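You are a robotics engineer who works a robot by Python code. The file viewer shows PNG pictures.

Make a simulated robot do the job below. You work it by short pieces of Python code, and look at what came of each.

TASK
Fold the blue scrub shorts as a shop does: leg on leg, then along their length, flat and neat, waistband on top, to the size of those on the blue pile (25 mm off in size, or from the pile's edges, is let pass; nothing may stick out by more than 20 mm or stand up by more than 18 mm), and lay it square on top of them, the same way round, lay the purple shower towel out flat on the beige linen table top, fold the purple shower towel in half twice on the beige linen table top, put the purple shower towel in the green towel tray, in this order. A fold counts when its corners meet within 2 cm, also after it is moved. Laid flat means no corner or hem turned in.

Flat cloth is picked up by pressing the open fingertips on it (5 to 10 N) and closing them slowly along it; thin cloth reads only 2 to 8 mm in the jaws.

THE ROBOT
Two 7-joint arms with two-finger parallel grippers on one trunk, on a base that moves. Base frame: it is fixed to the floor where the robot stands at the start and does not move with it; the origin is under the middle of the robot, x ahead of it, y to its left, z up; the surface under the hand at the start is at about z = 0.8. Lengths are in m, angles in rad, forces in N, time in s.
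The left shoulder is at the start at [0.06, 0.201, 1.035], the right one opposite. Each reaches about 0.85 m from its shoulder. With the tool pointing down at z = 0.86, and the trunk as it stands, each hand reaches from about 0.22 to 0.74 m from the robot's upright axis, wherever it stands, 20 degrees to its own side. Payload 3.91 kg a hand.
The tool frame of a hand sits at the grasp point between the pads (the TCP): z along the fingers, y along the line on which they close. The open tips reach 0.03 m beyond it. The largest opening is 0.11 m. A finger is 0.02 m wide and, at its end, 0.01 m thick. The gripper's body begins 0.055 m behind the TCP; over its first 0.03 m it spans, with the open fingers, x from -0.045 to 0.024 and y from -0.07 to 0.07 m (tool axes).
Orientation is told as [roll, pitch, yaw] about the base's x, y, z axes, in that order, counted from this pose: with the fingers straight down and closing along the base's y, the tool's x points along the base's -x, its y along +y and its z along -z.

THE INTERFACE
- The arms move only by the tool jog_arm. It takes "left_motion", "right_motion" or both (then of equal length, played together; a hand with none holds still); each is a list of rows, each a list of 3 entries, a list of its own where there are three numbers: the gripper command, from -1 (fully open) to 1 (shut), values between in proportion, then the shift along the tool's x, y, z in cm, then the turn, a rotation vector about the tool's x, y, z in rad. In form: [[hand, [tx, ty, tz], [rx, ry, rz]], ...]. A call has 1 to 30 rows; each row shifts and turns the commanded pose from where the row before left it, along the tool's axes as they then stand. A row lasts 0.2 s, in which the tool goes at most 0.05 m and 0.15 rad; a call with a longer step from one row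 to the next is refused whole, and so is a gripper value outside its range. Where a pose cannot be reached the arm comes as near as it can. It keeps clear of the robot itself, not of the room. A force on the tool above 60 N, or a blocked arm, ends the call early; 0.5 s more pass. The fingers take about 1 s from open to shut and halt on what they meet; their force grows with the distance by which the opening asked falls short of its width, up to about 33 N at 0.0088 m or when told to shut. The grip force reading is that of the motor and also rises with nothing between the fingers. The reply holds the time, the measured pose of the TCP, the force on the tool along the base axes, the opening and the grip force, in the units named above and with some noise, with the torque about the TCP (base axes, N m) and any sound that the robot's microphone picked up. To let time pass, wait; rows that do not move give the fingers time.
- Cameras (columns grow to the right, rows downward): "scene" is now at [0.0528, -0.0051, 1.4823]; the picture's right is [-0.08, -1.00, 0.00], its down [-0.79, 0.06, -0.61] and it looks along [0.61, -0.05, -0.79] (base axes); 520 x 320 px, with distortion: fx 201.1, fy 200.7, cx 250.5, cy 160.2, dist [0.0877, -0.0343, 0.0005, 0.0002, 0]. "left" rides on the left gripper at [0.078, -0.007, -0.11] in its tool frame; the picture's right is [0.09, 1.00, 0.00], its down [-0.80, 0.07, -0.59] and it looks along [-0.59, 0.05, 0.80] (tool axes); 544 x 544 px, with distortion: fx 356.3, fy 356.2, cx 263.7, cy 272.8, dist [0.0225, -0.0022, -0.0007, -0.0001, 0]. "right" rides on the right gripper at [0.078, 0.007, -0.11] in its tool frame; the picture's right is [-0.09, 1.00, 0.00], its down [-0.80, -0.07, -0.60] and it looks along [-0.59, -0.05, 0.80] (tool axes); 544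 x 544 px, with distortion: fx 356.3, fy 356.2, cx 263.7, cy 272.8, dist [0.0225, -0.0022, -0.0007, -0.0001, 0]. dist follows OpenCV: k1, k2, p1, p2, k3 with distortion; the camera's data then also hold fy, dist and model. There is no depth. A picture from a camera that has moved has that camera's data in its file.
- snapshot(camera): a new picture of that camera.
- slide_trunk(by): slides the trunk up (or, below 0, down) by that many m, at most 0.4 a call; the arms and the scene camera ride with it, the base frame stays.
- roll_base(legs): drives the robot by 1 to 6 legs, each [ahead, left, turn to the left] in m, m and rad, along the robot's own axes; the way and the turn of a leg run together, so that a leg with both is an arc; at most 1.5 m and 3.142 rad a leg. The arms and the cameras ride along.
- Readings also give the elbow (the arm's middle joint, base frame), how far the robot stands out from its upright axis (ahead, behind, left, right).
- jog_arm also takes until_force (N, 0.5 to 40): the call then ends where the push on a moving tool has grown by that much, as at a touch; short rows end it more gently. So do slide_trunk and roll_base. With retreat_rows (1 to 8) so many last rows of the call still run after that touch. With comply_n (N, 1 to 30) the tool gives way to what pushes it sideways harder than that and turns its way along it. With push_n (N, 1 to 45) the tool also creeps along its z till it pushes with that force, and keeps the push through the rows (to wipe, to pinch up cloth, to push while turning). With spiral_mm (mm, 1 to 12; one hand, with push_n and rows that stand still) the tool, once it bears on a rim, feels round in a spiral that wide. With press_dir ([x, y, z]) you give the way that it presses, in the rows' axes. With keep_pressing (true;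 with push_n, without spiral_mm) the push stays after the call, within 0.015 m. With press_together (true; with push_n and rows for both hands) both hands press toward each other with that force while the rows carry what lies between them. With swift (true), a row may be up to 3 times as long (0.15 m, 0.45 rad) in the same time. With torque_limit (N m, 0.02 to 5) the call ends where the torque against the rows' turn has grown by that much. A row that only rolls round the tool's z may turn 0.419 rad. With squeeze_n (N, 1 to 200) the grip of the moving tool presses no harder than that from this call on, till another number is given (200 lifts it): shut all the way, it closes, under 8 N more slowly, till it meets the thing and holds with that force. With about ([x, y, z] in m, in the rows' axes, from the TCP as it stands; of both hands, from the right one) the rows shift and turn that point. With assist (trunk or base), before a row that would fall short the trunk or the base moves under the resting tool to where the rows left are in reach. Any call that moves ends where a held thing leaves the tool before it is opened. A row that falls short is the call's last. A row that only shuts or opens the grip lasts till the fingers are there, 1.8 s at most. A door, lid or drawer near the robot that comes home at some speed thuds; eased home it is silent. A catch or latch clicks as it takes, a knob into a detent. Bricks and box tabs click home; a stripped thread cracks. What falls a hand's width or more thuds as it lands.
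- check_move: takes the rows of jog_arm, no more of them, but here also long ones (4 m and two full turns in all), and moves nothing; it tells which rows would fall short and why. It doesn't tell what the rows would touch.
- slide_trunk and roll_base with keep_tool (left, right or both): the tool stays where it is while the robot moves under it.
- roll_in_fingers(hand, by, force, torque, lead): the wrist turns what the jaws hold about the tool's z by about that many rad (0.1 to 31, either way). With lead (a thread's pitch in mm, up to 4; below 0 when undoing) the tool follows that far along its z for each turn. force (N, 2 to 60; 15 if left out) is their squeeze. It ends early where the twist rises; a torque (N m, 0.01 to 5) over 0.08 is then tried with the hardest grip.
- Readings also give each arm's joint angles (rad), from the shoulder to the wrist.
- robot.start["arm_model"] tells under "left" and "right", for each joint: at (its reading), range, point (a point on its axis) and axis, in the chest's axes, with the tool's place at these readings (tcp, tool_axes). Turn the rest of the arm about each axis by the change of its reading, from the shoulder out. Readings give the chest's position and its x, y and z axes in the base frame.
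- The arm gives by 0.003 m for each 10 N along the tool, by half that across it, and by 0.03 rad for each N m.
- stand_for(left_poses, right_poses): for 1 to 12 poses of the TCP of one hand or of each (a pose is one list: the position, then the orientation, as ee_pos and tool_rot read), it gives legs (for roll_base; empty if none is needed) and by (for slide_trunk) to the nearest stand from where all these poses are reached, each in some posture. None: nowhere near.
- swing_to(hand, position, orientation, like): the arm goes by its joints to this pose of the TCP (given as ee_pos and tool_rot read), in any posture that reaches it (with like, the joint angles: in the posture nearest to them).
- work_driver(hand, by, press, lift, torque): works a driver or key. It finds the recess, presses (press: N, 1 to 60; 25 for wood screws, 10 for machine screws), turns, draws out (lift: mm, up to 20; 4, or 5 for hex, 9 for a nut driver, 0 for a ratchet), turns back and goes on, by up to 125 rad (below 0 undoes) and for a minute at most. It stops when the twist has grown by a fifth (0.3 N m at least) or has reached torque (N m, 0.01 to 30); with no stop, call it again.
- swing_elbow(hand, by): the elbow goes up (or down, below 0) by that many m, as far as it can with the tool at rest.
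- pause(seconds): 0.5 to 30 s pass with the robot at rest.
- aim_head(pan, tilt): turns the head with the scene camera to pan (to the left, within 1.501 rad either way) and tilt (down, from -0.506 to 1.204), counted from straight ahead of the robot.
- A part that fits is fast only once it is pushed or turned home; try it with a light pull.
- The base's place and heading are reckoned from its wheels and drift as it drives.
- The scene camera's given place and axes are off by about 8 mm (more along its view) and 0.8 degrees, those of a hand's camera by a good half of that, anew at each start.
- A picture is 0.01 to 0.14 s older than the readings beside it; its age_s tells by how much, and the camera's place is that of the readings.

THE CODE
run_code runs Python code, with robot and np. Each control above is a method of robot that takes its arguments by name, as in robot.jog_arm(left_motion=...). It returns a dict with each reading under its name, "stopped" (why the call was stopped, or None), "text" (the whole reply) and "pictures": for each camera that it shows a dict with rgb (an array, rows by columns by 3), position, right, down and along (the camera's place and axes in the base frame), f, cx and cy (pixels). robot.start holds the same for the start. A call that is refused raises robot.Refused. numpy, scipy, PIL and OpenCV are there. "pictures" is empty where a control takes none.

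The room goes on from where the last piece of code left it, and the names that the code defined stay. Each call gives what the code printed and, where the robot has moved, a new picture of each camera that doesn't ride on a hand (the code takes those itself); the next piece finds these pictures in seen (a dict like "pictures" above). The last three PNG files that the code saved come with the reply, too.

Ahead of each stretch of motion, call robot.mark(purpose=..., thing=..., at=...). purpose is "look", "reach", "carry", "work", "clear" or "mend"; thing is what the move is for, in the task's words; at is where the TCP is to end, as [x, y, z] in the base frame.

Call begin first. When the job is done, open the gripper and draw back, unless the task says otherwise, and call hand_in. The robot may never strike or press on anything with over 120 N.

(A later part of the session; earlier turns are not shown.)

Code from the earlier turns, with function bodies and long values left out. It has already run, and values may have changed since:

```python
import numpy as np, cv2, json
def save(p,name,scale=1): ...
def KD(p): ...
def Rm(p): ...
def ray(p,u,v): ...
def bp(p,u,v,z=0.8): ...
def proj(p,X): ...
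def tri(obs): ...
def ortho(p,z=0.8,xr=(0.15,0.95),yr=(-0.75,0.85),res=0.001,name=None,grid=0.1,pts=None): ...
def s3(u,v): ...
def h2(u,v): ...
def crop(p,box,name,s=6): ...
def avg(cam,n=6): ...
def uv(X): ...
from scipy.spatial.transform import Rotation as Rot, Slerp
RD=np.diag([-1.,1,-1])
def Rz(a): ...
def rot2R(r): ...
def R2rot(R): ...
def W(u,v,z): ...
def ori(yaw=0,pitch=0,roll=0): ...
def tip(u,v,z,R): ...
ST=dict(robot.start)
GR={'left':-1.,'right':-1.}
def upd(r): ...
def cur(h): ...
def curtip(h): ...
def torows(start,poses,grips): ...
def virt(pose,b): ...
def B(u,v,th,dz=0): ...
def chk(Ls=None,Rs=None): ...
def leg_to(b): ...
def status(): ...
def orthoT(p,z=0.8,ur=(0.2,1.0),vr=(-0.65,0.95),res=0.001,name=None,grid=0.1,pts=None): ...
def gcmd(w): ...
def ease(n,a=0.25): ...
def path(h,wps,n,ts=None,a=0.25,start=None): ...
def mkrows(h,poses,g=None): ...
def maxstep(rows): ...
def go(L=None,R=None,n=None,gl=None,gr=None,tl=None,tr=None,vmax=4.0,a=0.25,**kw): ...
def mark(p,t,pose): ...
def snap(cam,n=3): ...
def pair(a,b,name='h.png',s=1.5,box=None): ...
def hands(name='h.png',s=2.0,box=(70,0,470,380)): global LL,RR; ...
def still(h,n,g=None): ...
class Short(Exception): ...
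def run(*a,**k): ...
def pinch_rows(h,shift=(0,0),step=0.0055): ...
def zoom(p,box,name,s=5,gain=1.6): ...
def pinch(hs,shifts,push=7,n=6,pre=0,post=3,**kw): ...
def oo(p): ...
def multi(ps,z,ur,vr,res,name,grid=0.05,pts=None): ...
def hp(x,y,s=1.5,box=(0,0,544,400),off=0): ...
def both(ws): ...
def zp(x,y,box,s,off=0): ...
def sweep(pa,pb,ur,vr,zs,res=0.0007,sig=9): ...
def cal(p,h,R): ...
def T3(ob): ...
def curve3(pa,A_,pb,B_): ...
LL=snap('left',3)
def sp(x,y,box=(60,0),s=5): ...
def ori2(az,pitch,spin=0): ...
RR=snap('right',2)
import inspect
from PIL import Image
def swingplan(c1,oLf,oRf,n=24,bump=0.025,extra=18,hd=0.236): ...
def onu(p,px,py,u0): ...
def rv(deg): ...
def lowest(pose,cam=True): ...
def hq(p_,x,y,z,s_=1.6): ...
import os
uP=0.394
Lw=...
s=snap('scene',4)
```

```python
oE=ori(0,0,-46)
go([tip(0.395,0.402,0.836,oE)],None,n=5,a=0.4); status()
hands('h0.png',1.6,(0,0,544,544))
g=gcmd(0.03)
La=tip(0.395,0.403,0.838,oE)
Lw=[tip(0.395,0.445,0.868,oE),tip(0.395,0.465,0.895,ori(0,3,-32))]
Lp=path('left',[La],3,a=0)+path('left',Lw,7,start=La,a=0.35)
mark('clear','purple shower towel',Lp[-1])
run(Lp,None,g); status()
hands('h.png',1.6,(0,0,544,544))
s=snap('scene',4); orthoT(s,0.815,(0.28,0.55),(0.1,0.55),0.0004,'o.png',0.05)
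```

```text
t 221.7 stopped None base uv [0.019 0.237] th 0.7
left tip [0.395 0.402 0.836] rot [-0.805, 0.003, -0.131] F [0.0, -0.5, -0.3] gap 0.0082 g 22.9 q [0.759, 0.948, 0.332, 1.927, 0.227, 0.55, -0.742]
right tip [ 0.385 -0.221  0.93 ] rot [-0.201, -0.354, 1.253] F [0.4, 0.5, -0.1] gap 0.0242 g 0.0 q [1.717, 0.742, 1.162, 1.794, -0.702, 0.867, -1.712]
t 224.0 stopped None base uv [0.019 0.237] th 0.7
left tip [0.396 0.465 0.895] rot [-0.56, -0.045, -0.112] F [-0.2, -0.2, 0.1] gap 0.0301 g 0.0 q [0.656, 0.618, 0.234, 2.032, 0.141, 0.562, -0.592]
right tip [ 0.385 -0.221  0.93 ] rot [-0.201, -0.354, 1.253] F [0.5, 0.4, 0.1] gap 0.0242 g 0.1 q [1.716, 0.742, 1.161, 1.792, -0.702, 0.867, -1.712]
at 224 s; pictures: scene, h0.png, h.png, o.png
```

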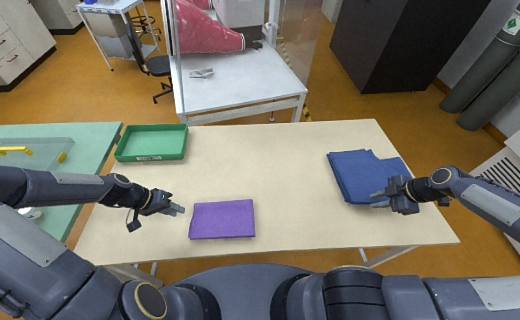

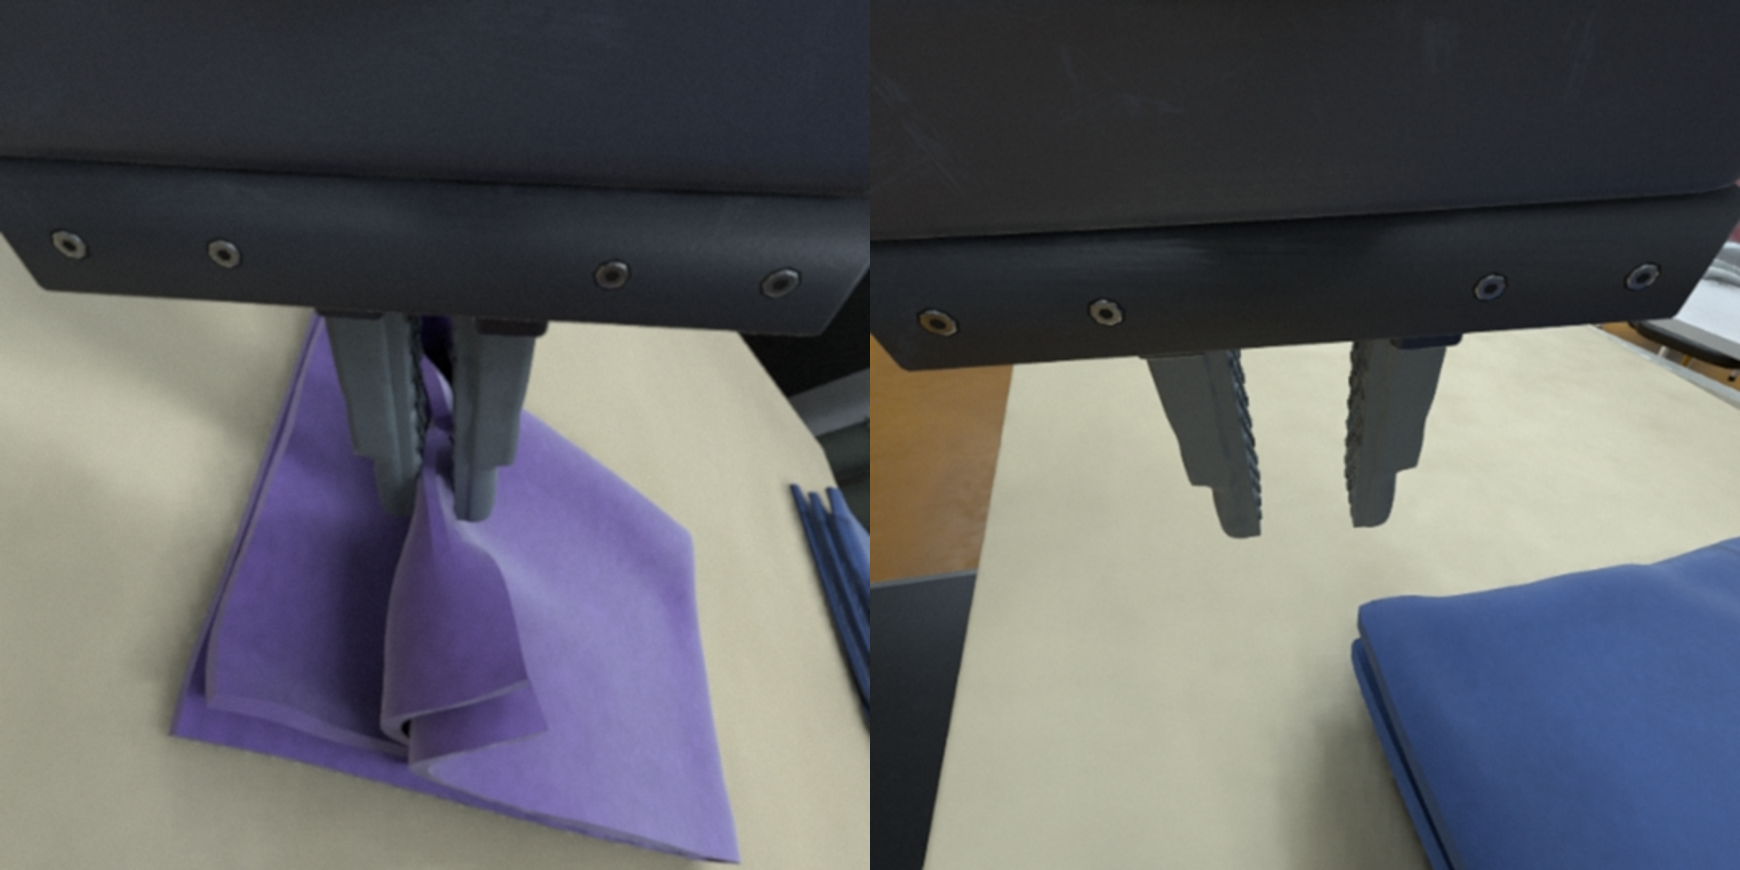

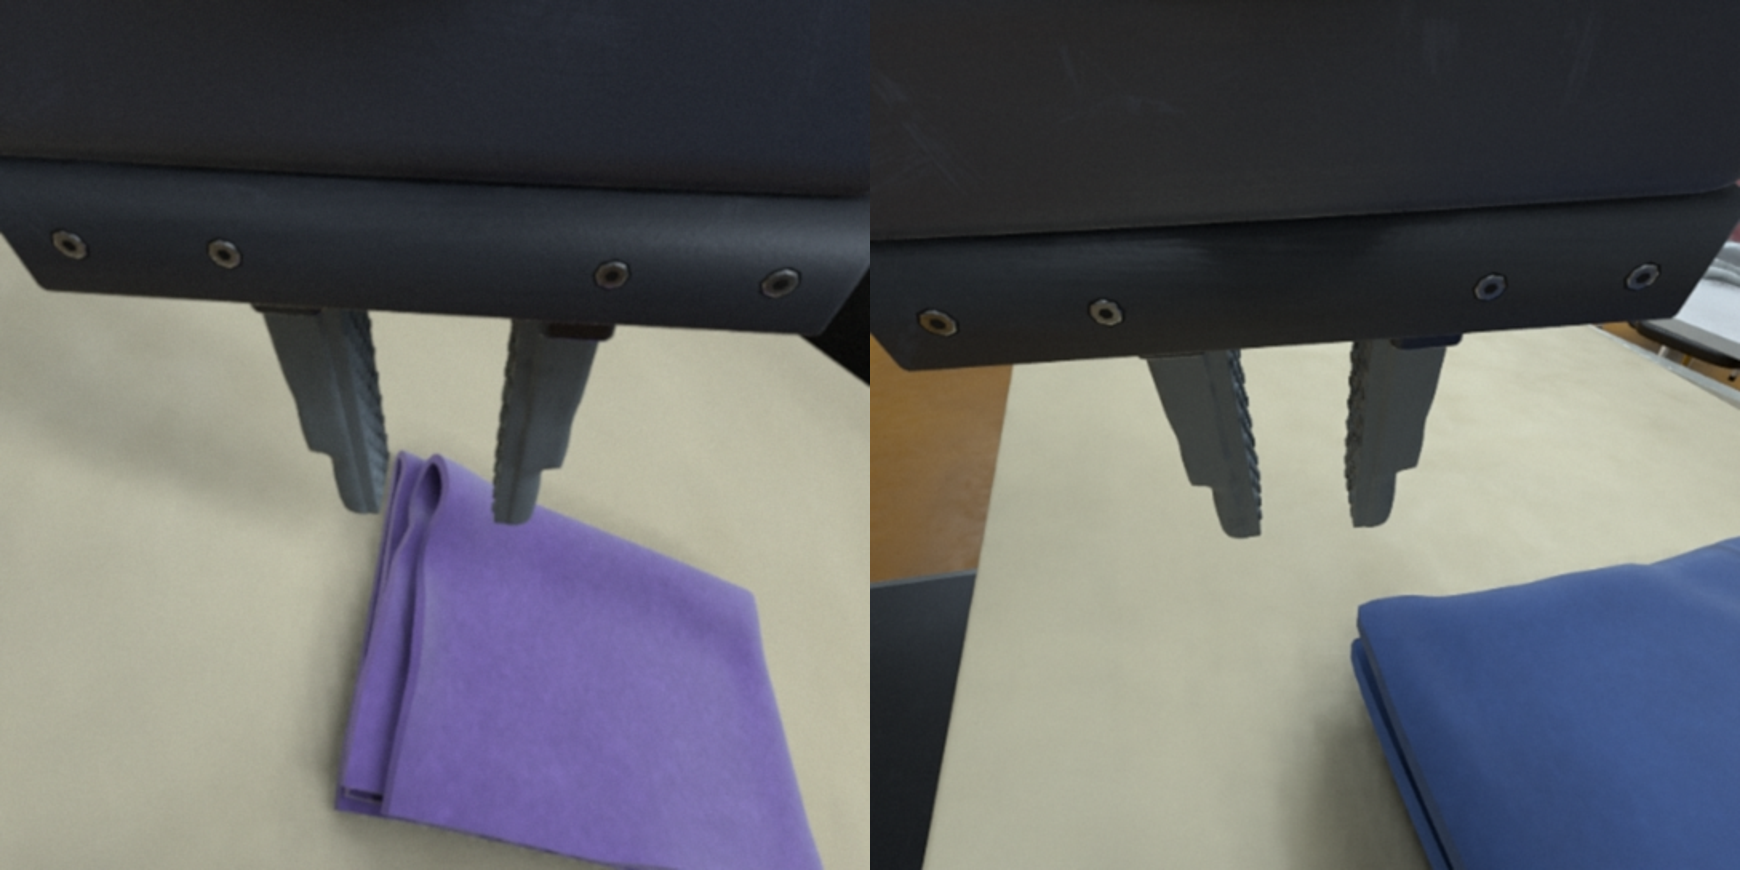

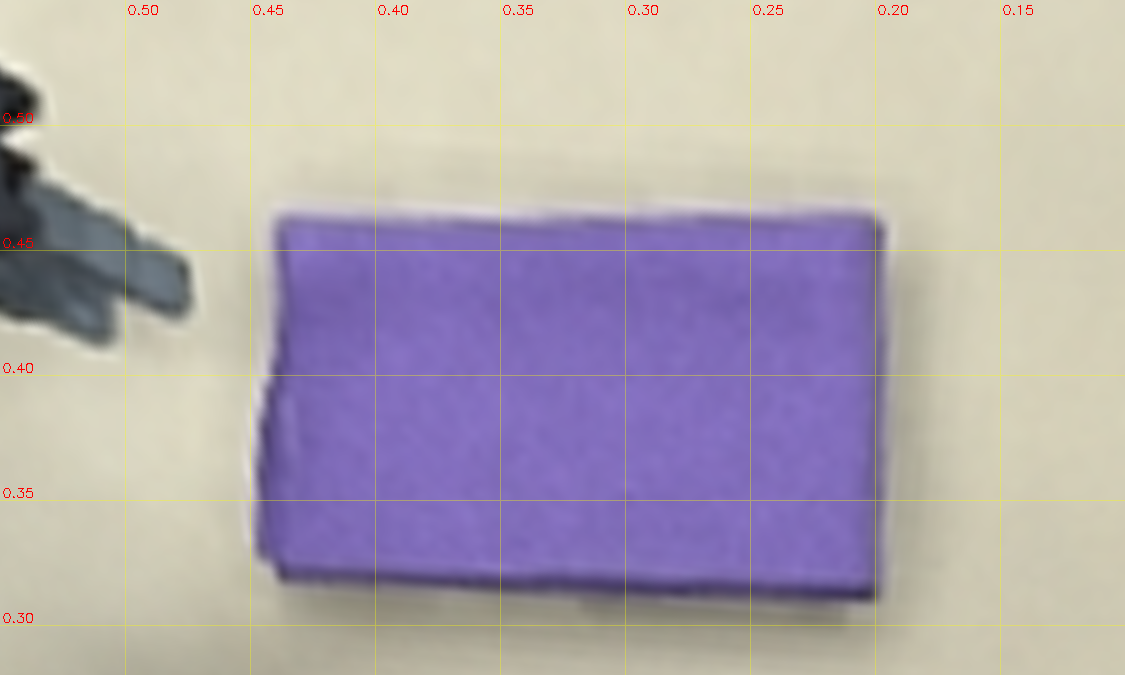

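```python
LL=snap('left',6)
zoom(LL,(270,15,360,105),'z.png',10,1.3)
zoom(LL,(230,90,340,280),'z2.png',6,1.3)
multi([s,s],0.85,(0.62,1.02),(0.45,0.92),0.0006,'/tmp/x.png',0.05)
orthoT(s,0.803,(0.62,1.02),(0.45,0.92),0.0006,'/tmp/y.png',0.05)
im=np.array(Image.open('/tmp/x.png')); w=im.shape[1]//2; im[:,w:]=np.array(Image.open('/tmp/y.png')); 
for f in ('/tmp/x.png','/tmp/y.png','/tmp/t.png'): os.remove(f)
Image.fromarray(im).save('o.png')
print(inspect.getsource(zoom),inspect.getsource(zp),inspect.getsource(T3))
```

```text
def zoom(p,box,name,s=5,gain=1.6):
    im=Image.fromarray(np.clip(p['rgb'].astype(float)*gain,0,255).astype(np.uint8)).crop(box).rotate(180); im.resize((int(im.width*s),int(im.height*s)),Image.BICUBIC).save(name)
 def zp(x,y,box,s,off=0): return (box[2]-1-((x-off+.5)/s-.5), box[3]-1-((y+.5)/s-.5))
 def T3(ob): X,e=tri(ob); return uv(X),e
at 224 s; pictures: z.png, z2.png, o.png
```

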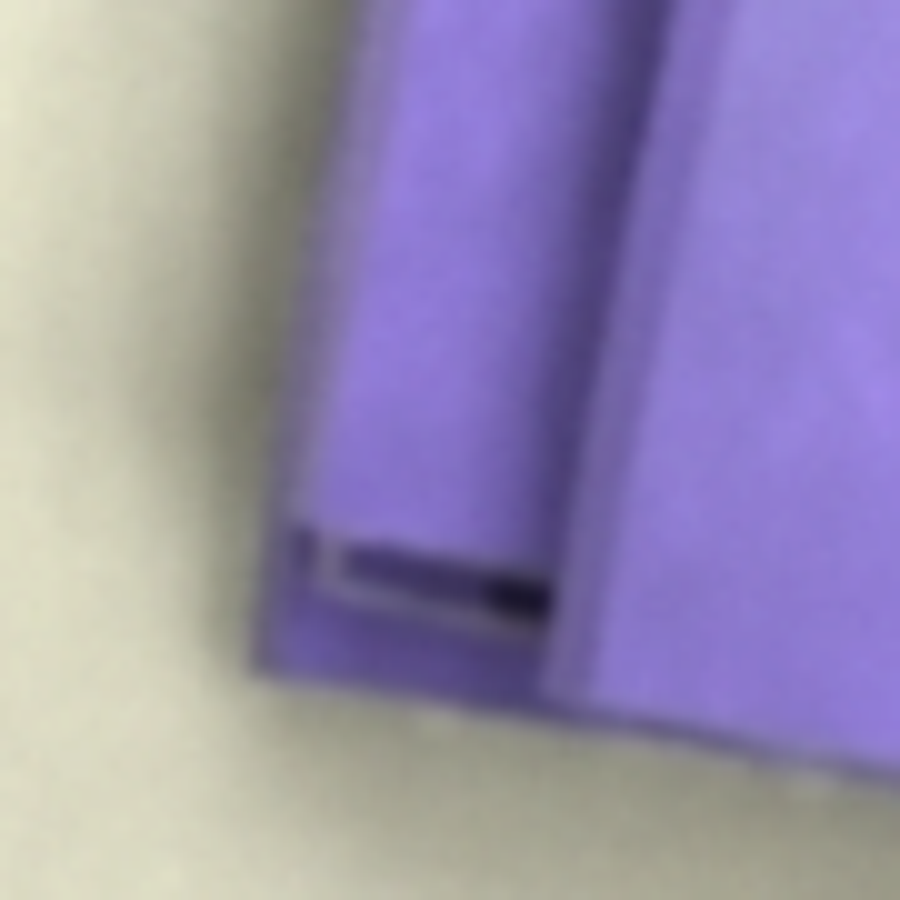

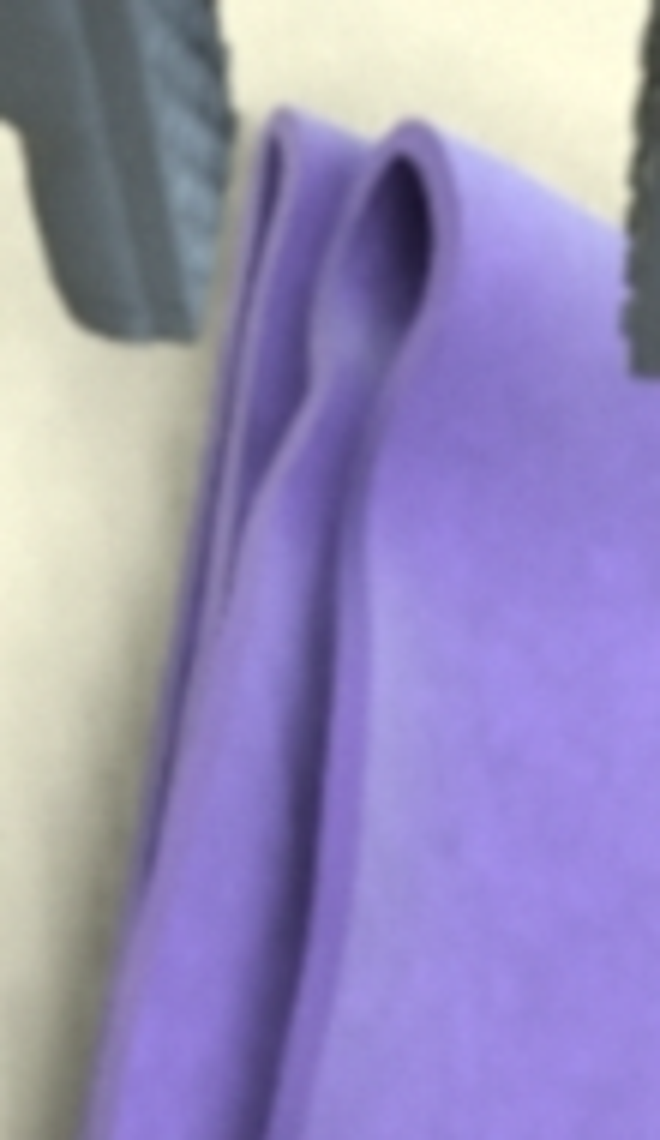

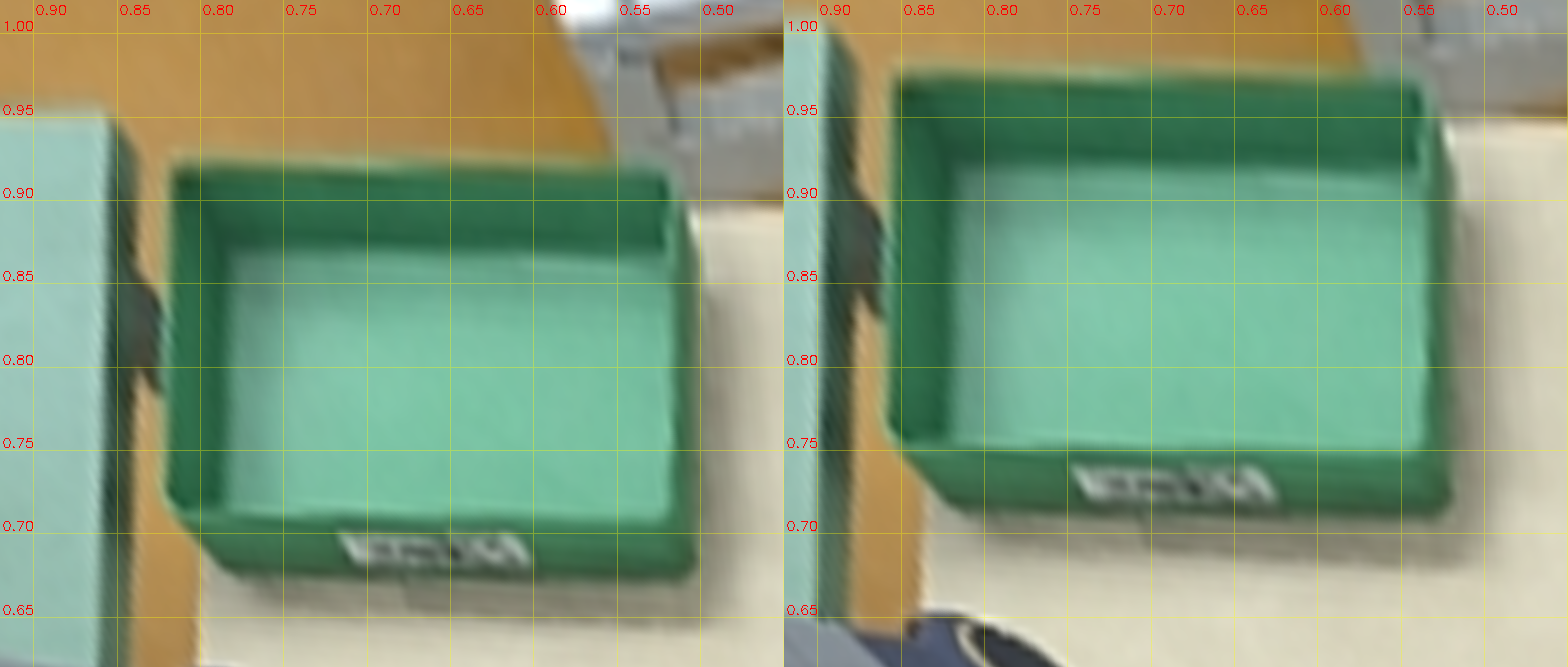

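```python
box=(270,15,360,105)
for nm,(x,y) in (('c1',(258,668)),('c2',(325,585)),('c3',(302,535)),('c4',(570,695))):
    px=zp(x,y,box,10); print(nm,[np.round(uv(bp(LL,*px,z)),3).tolist() for z in (0.803,0.81,0.817,0.824,0.831)])
box=(230,90,340,280)
for nm,(x,y) in (('lo loop',(280,115)),('up loop',(412,130))):
    px=zp(x,y,box,6); print(nm,[np.round(uv(bp(LL,*px,z)),3).tolist() for z in (0.81,0.817,0.824,0.831)])
s=snap('scene',10)
Image.fromarray(np.clip(s['rgb'][192:248,180:264].astype(float)*1.1,0,255).astype(np.uint8)).resize((84*16,56*16),Image.BICUBIC).save('sc.png')
```

```text
c1 [[0.329, 0.441, 0.803], [0.328, 0.444, 0.81], [0.327, 0.447, 0.817], [0.327, 0.449, 0.824], [0.326, 0.452, 0.831]]
c2 [[0.333, 0.438, 0.803], [0.332, 0.441, 0.81], [0.331, 0.444, 0.817], [0.33, 0.447, 0.824], [0.329, 0.45, 0.831]]
c3 [[0.335, 0.44, 0.803], [0.334, 0.443, 0.81], [0.333, 0.445, 0.817], [0.332, 0.448, 0.824], [0.331, 0.451, 0.831]]
c4 [[0.33, 0.422, 0.803], [0.329, 0.426, 0.81], [0.328, 0.429, 0.817], [0.328, 0.433, 0.824], [0.327, 0.436, 0.831]]
lo loop [[0.471, 0.442, 0.81], [0.466, 0.445, 0.817], [0.46, 0.448, 0.824], [0.454, 0.451, 0.831]]
up loop [[0.478, 0.423, 0.81], [0.472, 0.427, 0.817], [0.466, 0.43, 0.824], [0.46, 0.434, 0.831]]
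at 224 s; pictures: sc.png
```

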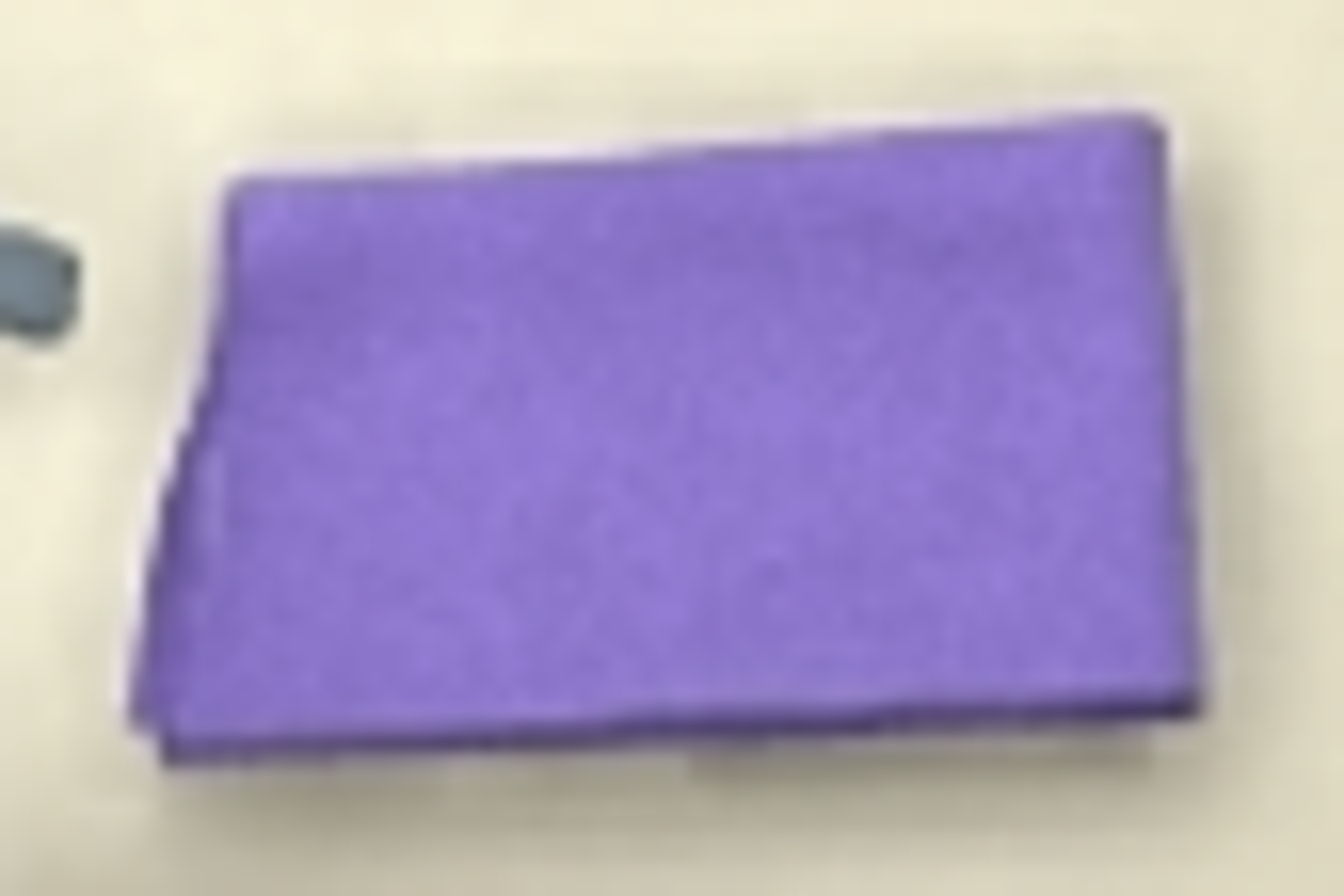

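```python
Image.fromarray(np.clip(s['rgb'][220:320,40:300].astype(float)*1.3,0,255).astype(np.uint8)).resize((1560,600),Image.BICUBIC).save('sc.png')
for pp in (12,20):
    print(pp,chk([tip(0.394,0.415,0.85,ori(0,pp,-12)),tip(0.394,0.405,0.808,ori(0,pp,-12)),tip(0.42,0.40,0.92,ori(0,pp,-12))],[tip(0.38,0.0,0.92,ori(40,15,12)),tip(0.394,0.225,0.808,ori(0,pp,12)),tip(0.42,0.235,0.92,ori(0,pp,12))])[:400])
def ps(pose):
    p,R=pose; return [float(x) for x in p]+[float(x) for x in Rot.from_matrix(R@RD.T).as_euler('xyz')]
for pp in (25,32):
    r=robot.stand_for(left_poses=[ps(tip(0.81,0.755,0.815,ori(0,pp,-12)))],right_poses=[ps(tip(0.81,0.59,0.815,ori(0,pp,12)))]); print(r['text'] if isinstance(r,dict) and 'text' in r else r)
print([k for k in ST.keys()])
```

```text
12 every row is in reach
20 every row is in reach
legs: [[0.225, 0.225, 0.0]]
by: 0.0
legs: [[0.225, 0.225, 0.0]]
by: 0.0
['stopped', 'text', 'clock', 'left_ee_pos', 'left_tool_rot', 'left_force', 'left_ft_torque', 'left_finger_gap', 'left_grasp_force', 'left_joint angles', 'left_elbow', 'right_ee_pos', 'right_tool_rot', 'right_force', 'right_ft_torque', 'right_finger_gap', 'right_grasp_force', 'right_joint angles', 'right_elbow', 'trunk travel left (down, up)', 'robot x, y, heading', 'stands out', 'chest position', 'chest axes', 'head pan, tilt', 'pictures', 'arm_model', "left joints allow a turn about the tool's z of", "right joints allow a turn about the tool's z of", 'left_mean force', 'right_mean force', 'left_still pressing with']
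at 224 s; pictures: scene, sc.png
```

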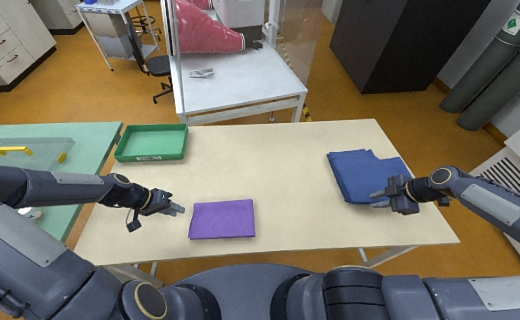

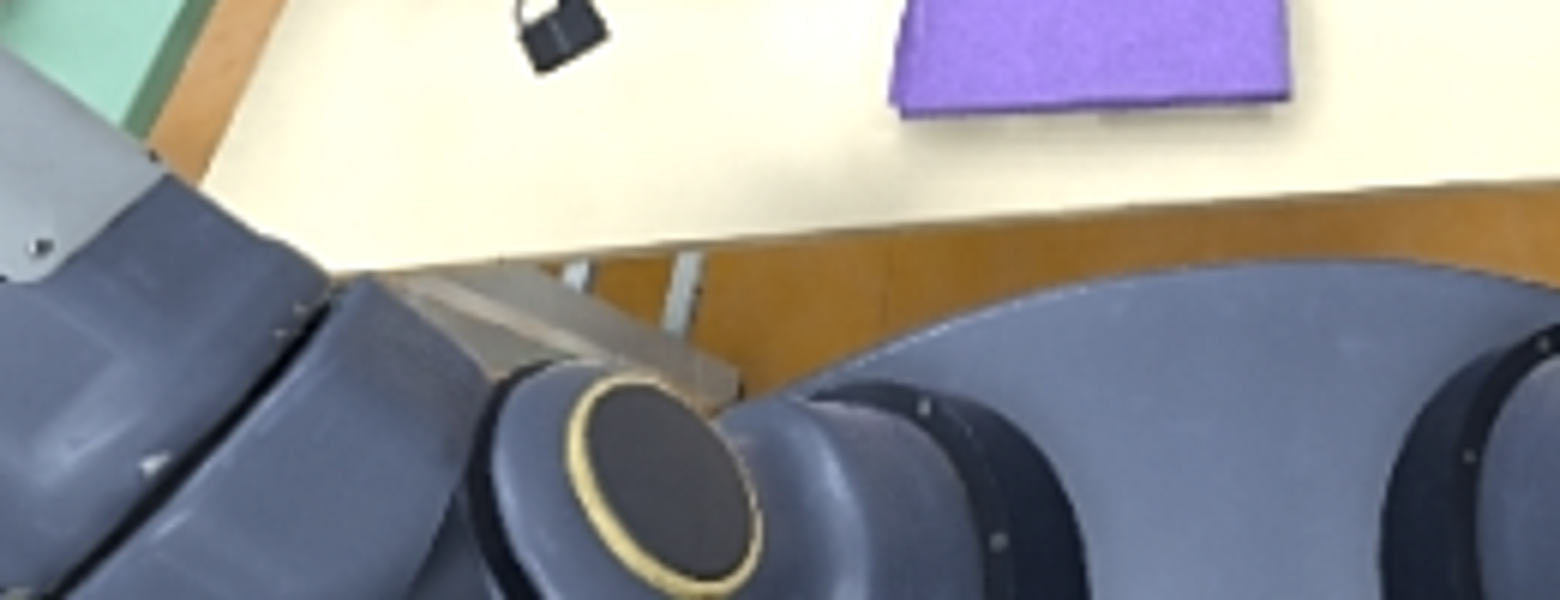

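```python
print(robot.start['stands out'], ST['stands out'], ST['chest position'], ST['trunk travel left (down, up)'])
for x,y in ((740,385),(735,405),(690,260),(675,335),(575,270)): print(np.round(uv(bp(s,40+x/6,220+y/6,0.0)),3))
for bb in [(0.03,0.48,6,0),(0.03,0.48,6,-0.08),(0.035,0.48,9,-0.1),(0.035,0.45,12,-0.1),(0.035,0.52,5,-0.1)]:
    b=B(*bb)
    for pp in (28,34):
        Ls=[tip(0.70,0.72,0.93,ori(0,pp,-10)),tip(0.81,0.755,0.90,ori(0,pp,-10)),tip(0.81,0.755,0.815,ori(0,pp,-10))]
        Rs=[tip(0.70,0.555,0.93,ori(0,pp,14)),tip(0.81,0.59,0.90,ori(0,pp,14)),tip(0.81,0.59,0.815,ori(0,pp,14))]
        t=chk([virt(p,b) for p in Ls],[virt(p,b) for p in Rs])
        import re
        print(bb,pp,'OK' if 'every row' in t else [(l[:5],re.findall(r'rows? [\d\-, to]+',l)[:1],re.findall(r'short by [\d.]+',l)) for l in t.split('\n')])
```

```text
[0.43, 0.29, 0.55, 0.3] [0.42, 0.29, 0.48, 0.6] [0.0529, 0.2322, 1.1426] [-0.587, 0.003]
[0.306 0.792 0.   ]
[0.288 0.793 0.   ]
[0.435 0.875 0.   ]
[0.36  0.874 0.   ]
[0.437 1.003 0.   ]
(0.03, 0.48, 6, 0) 28 OK
(0.03, 0.48, 6, 0) 34 OK
(0.03, 0.48, 6, -0.08) 28 OK
(0.03, 0.48, 6, -0.08) 34 OK
(0.035, 0.48, 9, -0.1) 28 OK
(0.035, 0.48, 9, -0.1) 34 OK
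(0.035, 0.45, 12, -0.1) 28 [('left ', ['row 2, 3 '], ['short by 0.011'])]
(0.035, 0.45, 12, -0.1) 34 OK
(0.035, 0.52, 5, -0.1) 28 OK
(0.035, 0.52, 5, -0.1) 34 OK
at 224 s; pictures: scene
```

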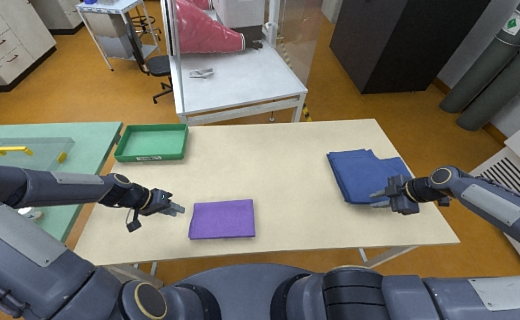

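```python
oL=ori(0,12,-11); oR=ori(0,12,11)
n=17
Lp=path('left',[tip(0.395,0.419,0.853,oL)],8,a=0.4); Lp+=[Lp[-1]]*(n-8)
Rp=path('right',[tip(0.39,0.02,0.92,ori(35,14,14)),tip(0.395,0.19,0.88,ori(3,12,11)),tip(0.395,0.220,0.853,oR)],n,a=0.25)
print(maxstep(mkrows('right',Rp)))
mark('reach','purple shower towel',tip(0.395,0.419,0.81,oL))
run(Lp,Rp,gcmd(0.06),gcmd(0.06)); status()
LL0=LL
hands('h.png',1.6,(0,0,544,544))
```

```text
(np.float64(3.6050025021294303), np.float64(0.11226947318316496))
t 228.6 stopped None base uv [0.019 0.237] th 0.7
left tip [0.395 0.419 0.852] rot [-0.199, -0.213, -0.094] F [0.4, 0.0, 0.3] gap 0.0601 g 0.1 q [0.0, 0.724, -0.171, 2.276, 0.124, -0.086, -0.269]
right tip [0.396 0.22  0.853] rot [0.196, -0.206, -0.178] F [0.3, 0.4, 0.0] gap 0.0602 g 0.0 q [-0.248, 0.923, 0.148, 2.173, -1.869, 0.353, 2.187]
at 229 s; pictures: scene, h.png
```

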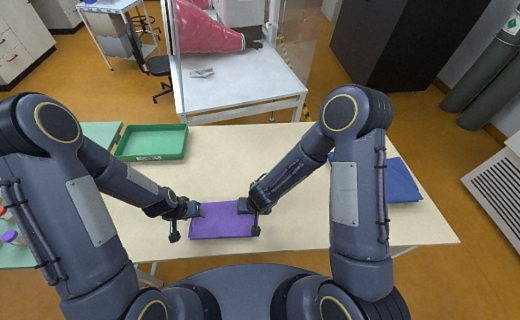

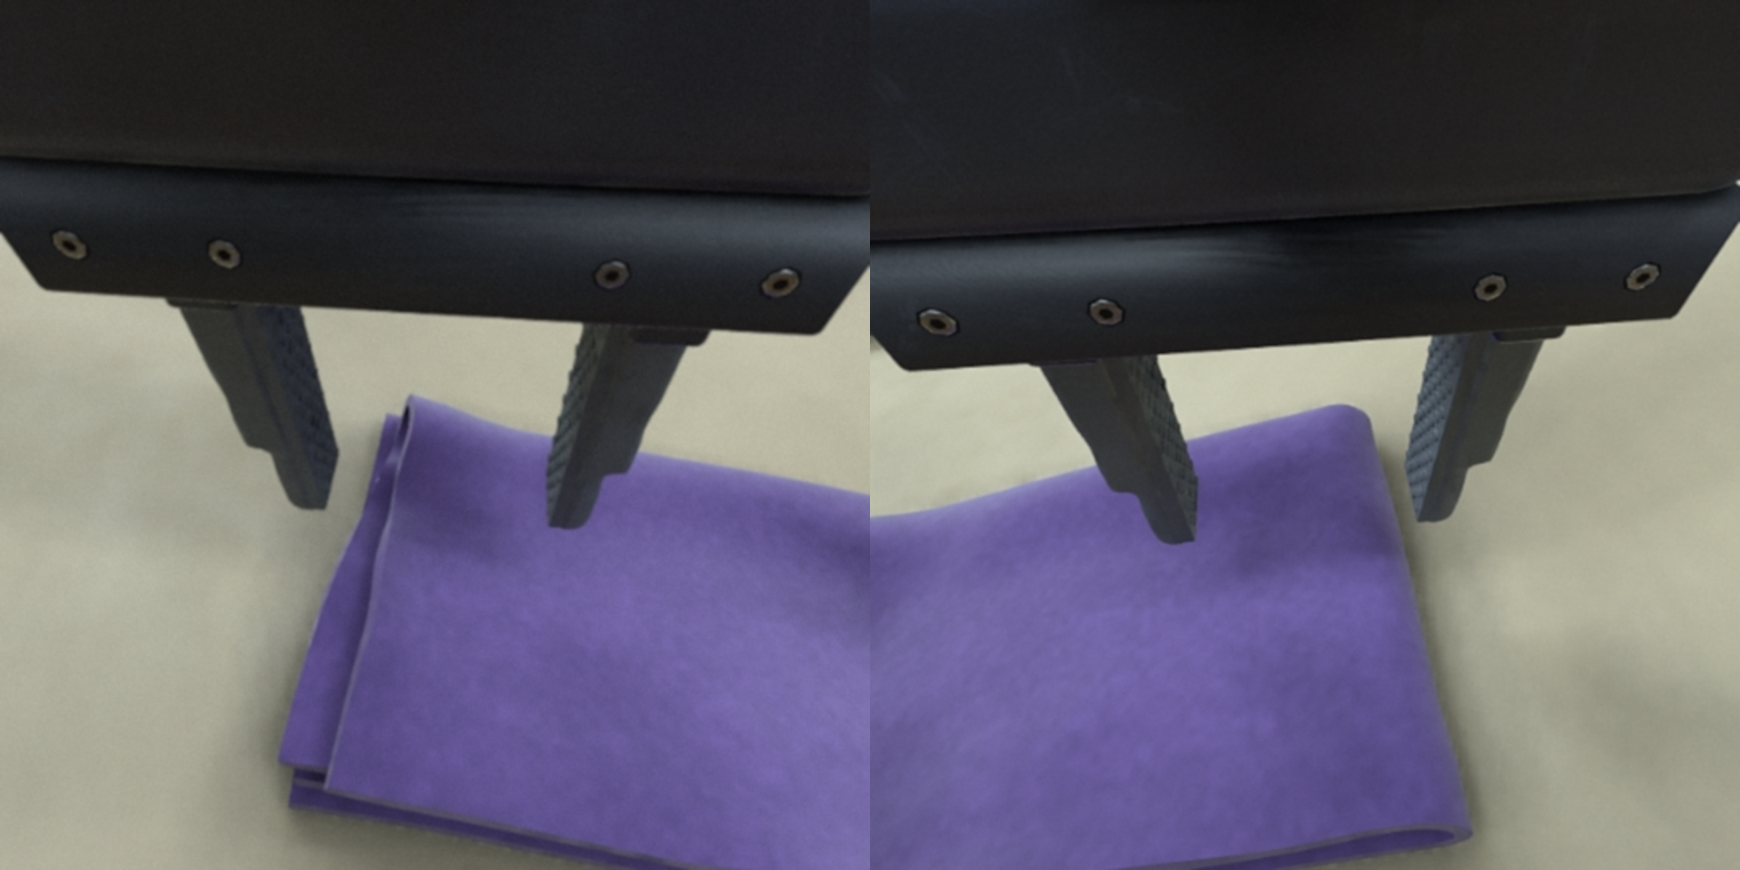

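```python
LL=snap('left',6)
bx=(310,20,390,90)
zoom(LL,bx,'z.png',12,1.5)
multi([LL],0.815,(0.30,0.50),(0.37,0.48),0.00025,'/tmp/a_.png',0.01)
multi([RR],0.813,(0.30,0.50),(0.16,0.27),0.00025,'/tmp/b_.png',0.01)
im=np.hstack([np.array(Image.open('/tmp/a_.png')),np.array(Image.open('/tmp/b_.png'))])
for f in ('/tmp/a_.png','/tmp/b_.png','/tmp/t.png'): os.remove(f)
Image.fromarray(im).save('o.png')
```

```text
at 229 s; pictures: z.png, o.png
```

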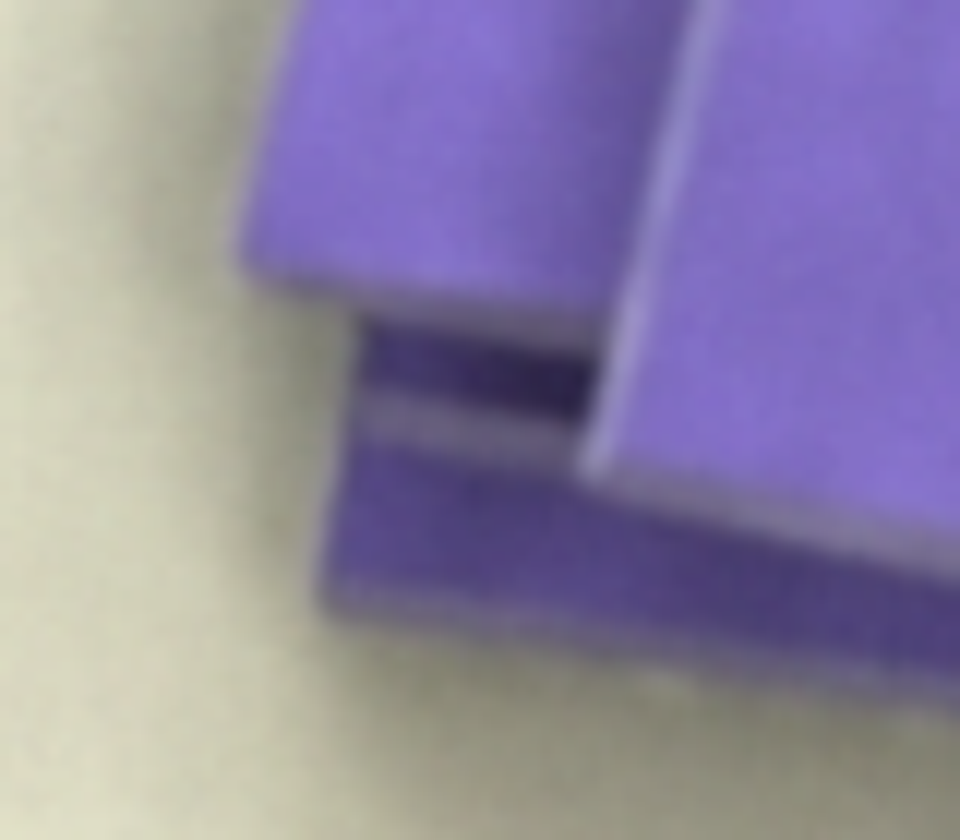

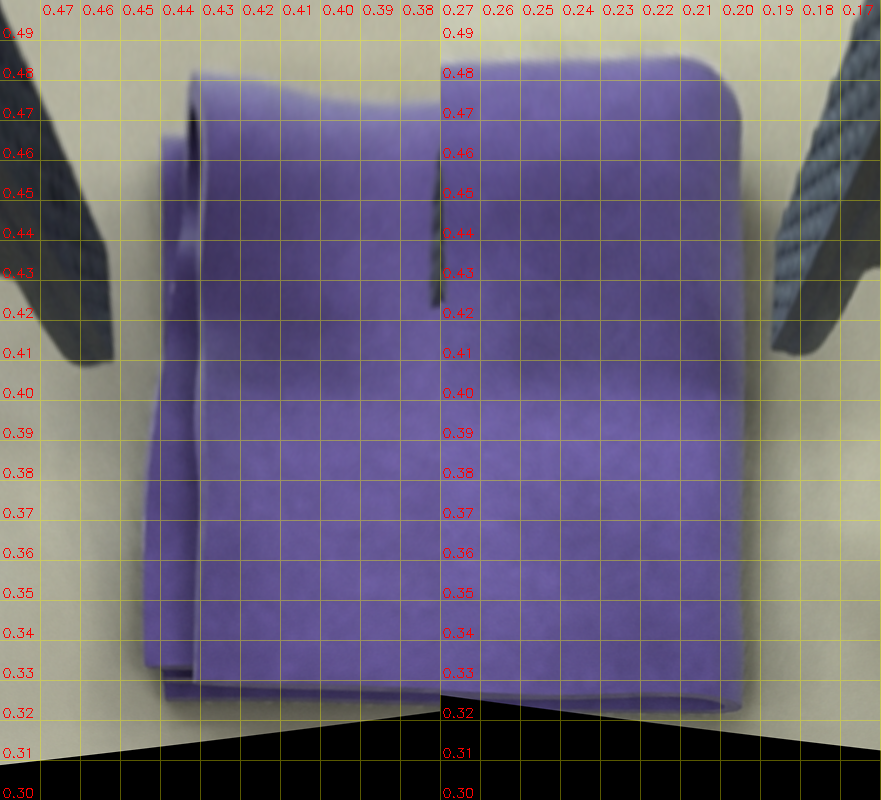

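```python
box=(270,15,360,105)
C=[]
for nm,a_,b_ in (('c1',(258,668),(322,600)),('c2',(325,585),(358,412)),('c3',(302,535),(242,268)),('c4',(570,695),(595,470))):
    X,e=T3([(LL0,*zp(*a_,box,10)),(LL,*zp(*b_,bx,12))]); C.append(np.array(X)); print(nm,np.round(X,4),e)
C=np.array(C); print(np.round(np.linalg.norm(C[:,None]-C[None],axis=2)*1000,1))
print('lo loop',T3([(LL0,*zp(280,115,(230,90,340,280),6)),(LL,543.5-388/1.6,543.5-415/1.6)]))
print('up loop',T3([(LL0,*zp(412,130,(230,90,340,280),6)),(LL,543.5-410/1.6,543.5-400/1.6)]))
```

```text
c1 [0.329 0.439 0.8  ] [array([-0. ,  0.1]), array([ 0.1, -0.1])]
c2 [0.332 0.439 0.807] [array([-0.1,  0.2]), array([ 0.1, -0.2])]
c3 [0.334 0.444 0.813] [array([-0.3,  0.6]), array([ 0.5, -0.8])]
c4 [0.328 0.431 0.821] [array([ 0., -0.]), array([ 0., -0.])]
[[ 0.   7.6 14.8 22.5]
 [ 7.6  0.   8.1 16.6]
 [14.8  8.1  0.  16.4]
 [22.5 16.6 16.4  0. ]]
lo loop (array([0.476, 0.44 , 0.805]), [array([-0.5,  0.4]), array([ 0.5, -0.6])])
up loop (array([0.464, 0.432, 0.826]), [array([ 0.3, -0.2]), array([-0.2,  0.2])])
at 229 s; pictures: none, as the robot has not moved
```

```python
oT=ori(0,6,-3)
def pat(h,n=5,push=9,dv=0.0):
    p,R=cur(h); ps_=[(p+W(0,dv,0)*min(1,max(0,(i-1)/(n-2))),R) for i in range(n)]
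    return upd(robot.jog_arm(**{h+'_motion':torows((p,R),ps_,[GR[h]]*n)},push_n=push))
mark('work','purple shower towel',tip(0.342,0.458,0.812,oT))
go([tip(0.348,0.455,0.838,oT),tip(0.342,0.457,0.816,oT)],None,n=7,a=0.4)
pat('left',6,9,0.003); status()
go([tip(0.348,0.460,0.835,oT),tip(0.40,0.460,0.848,oT),tip(0.455,0.460,0.843,oT),tip(0.461,0.460,0.818,oT)],None,n=10,a=0.3)
pat('left',6,9,0.0); status()
go([tip(0.455,0.457,0.843,oT),tip(0.395,0.419,0.853,oL)],None,n=7,a=0.4); status()
LL1=LL
hands('h.png',1.6,(0,0,544,544))
LL=snap('left',6); zoom(LL,bx,'z.png',12,1.5)
```

```text
t 232.1 stopped None base uv [0.019 0.237] th 0.7
left tip [0.342 0.458 0.81 ] rot [-0.054, -0.099, -0.127] F [0.0, -2.0, 5.3] gap 0.0604 g 1.0 q [-0.068, 0.864, -0.339, 2.323, 0.122, -0.164, -0.284]
right tip [0.396 0.22  0.854] rot [0.197, -0.206, -0.178] F [0.3, 0.6, 0.3] gap 0.0602 g 0.1 q [-0.248, 0.923, 0.148, 2.173, -1.869, 0.353, 2.185]
t 235.9 stopped None base uv [0.019 0.237] th 0.7
left tip [0.462 0.461 0.81 ] rot [-0.052, -0.105, -0.129] F [-1.5, 0.4, 8.1] gap 0.0601 g 0.1 q [-0.145, 0.941, -0.394, 1.922, 0.161, 0.185, -0.255]
right tip [0.396 0.22  0.854] rot [0.195, -0.206, -0.178] F [0.2, 0.5, 0.1] gap 0.0602 g 0.1 q [-0.248, 0.923, 0.148, 2.173, -1.871, 0.353, 2.187]
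t 237.6 stopped None base uv [0.019 0.237] th 0.7
left tip [0.395 0.419 0.851] rot [-0.192, -0.204, -0.096] F [0.2, 0.2, 0.4] gap 0.0601 g 0.0 q [-0.014, 0.73, -0.183, 2.271, 0.155, -0.077, -0.293]
right tip [0.396 0.22  0.854] rot [0.195, -0.206, -0.178] F [0.1, 0.2, -0.2] gap 0.0602 g 0.0 q [-0.248, 0.922, 0.148, 2.173, -1.869, 0.353, 2.185]
at 238 s; pictures: scene, h.png, z.png
```

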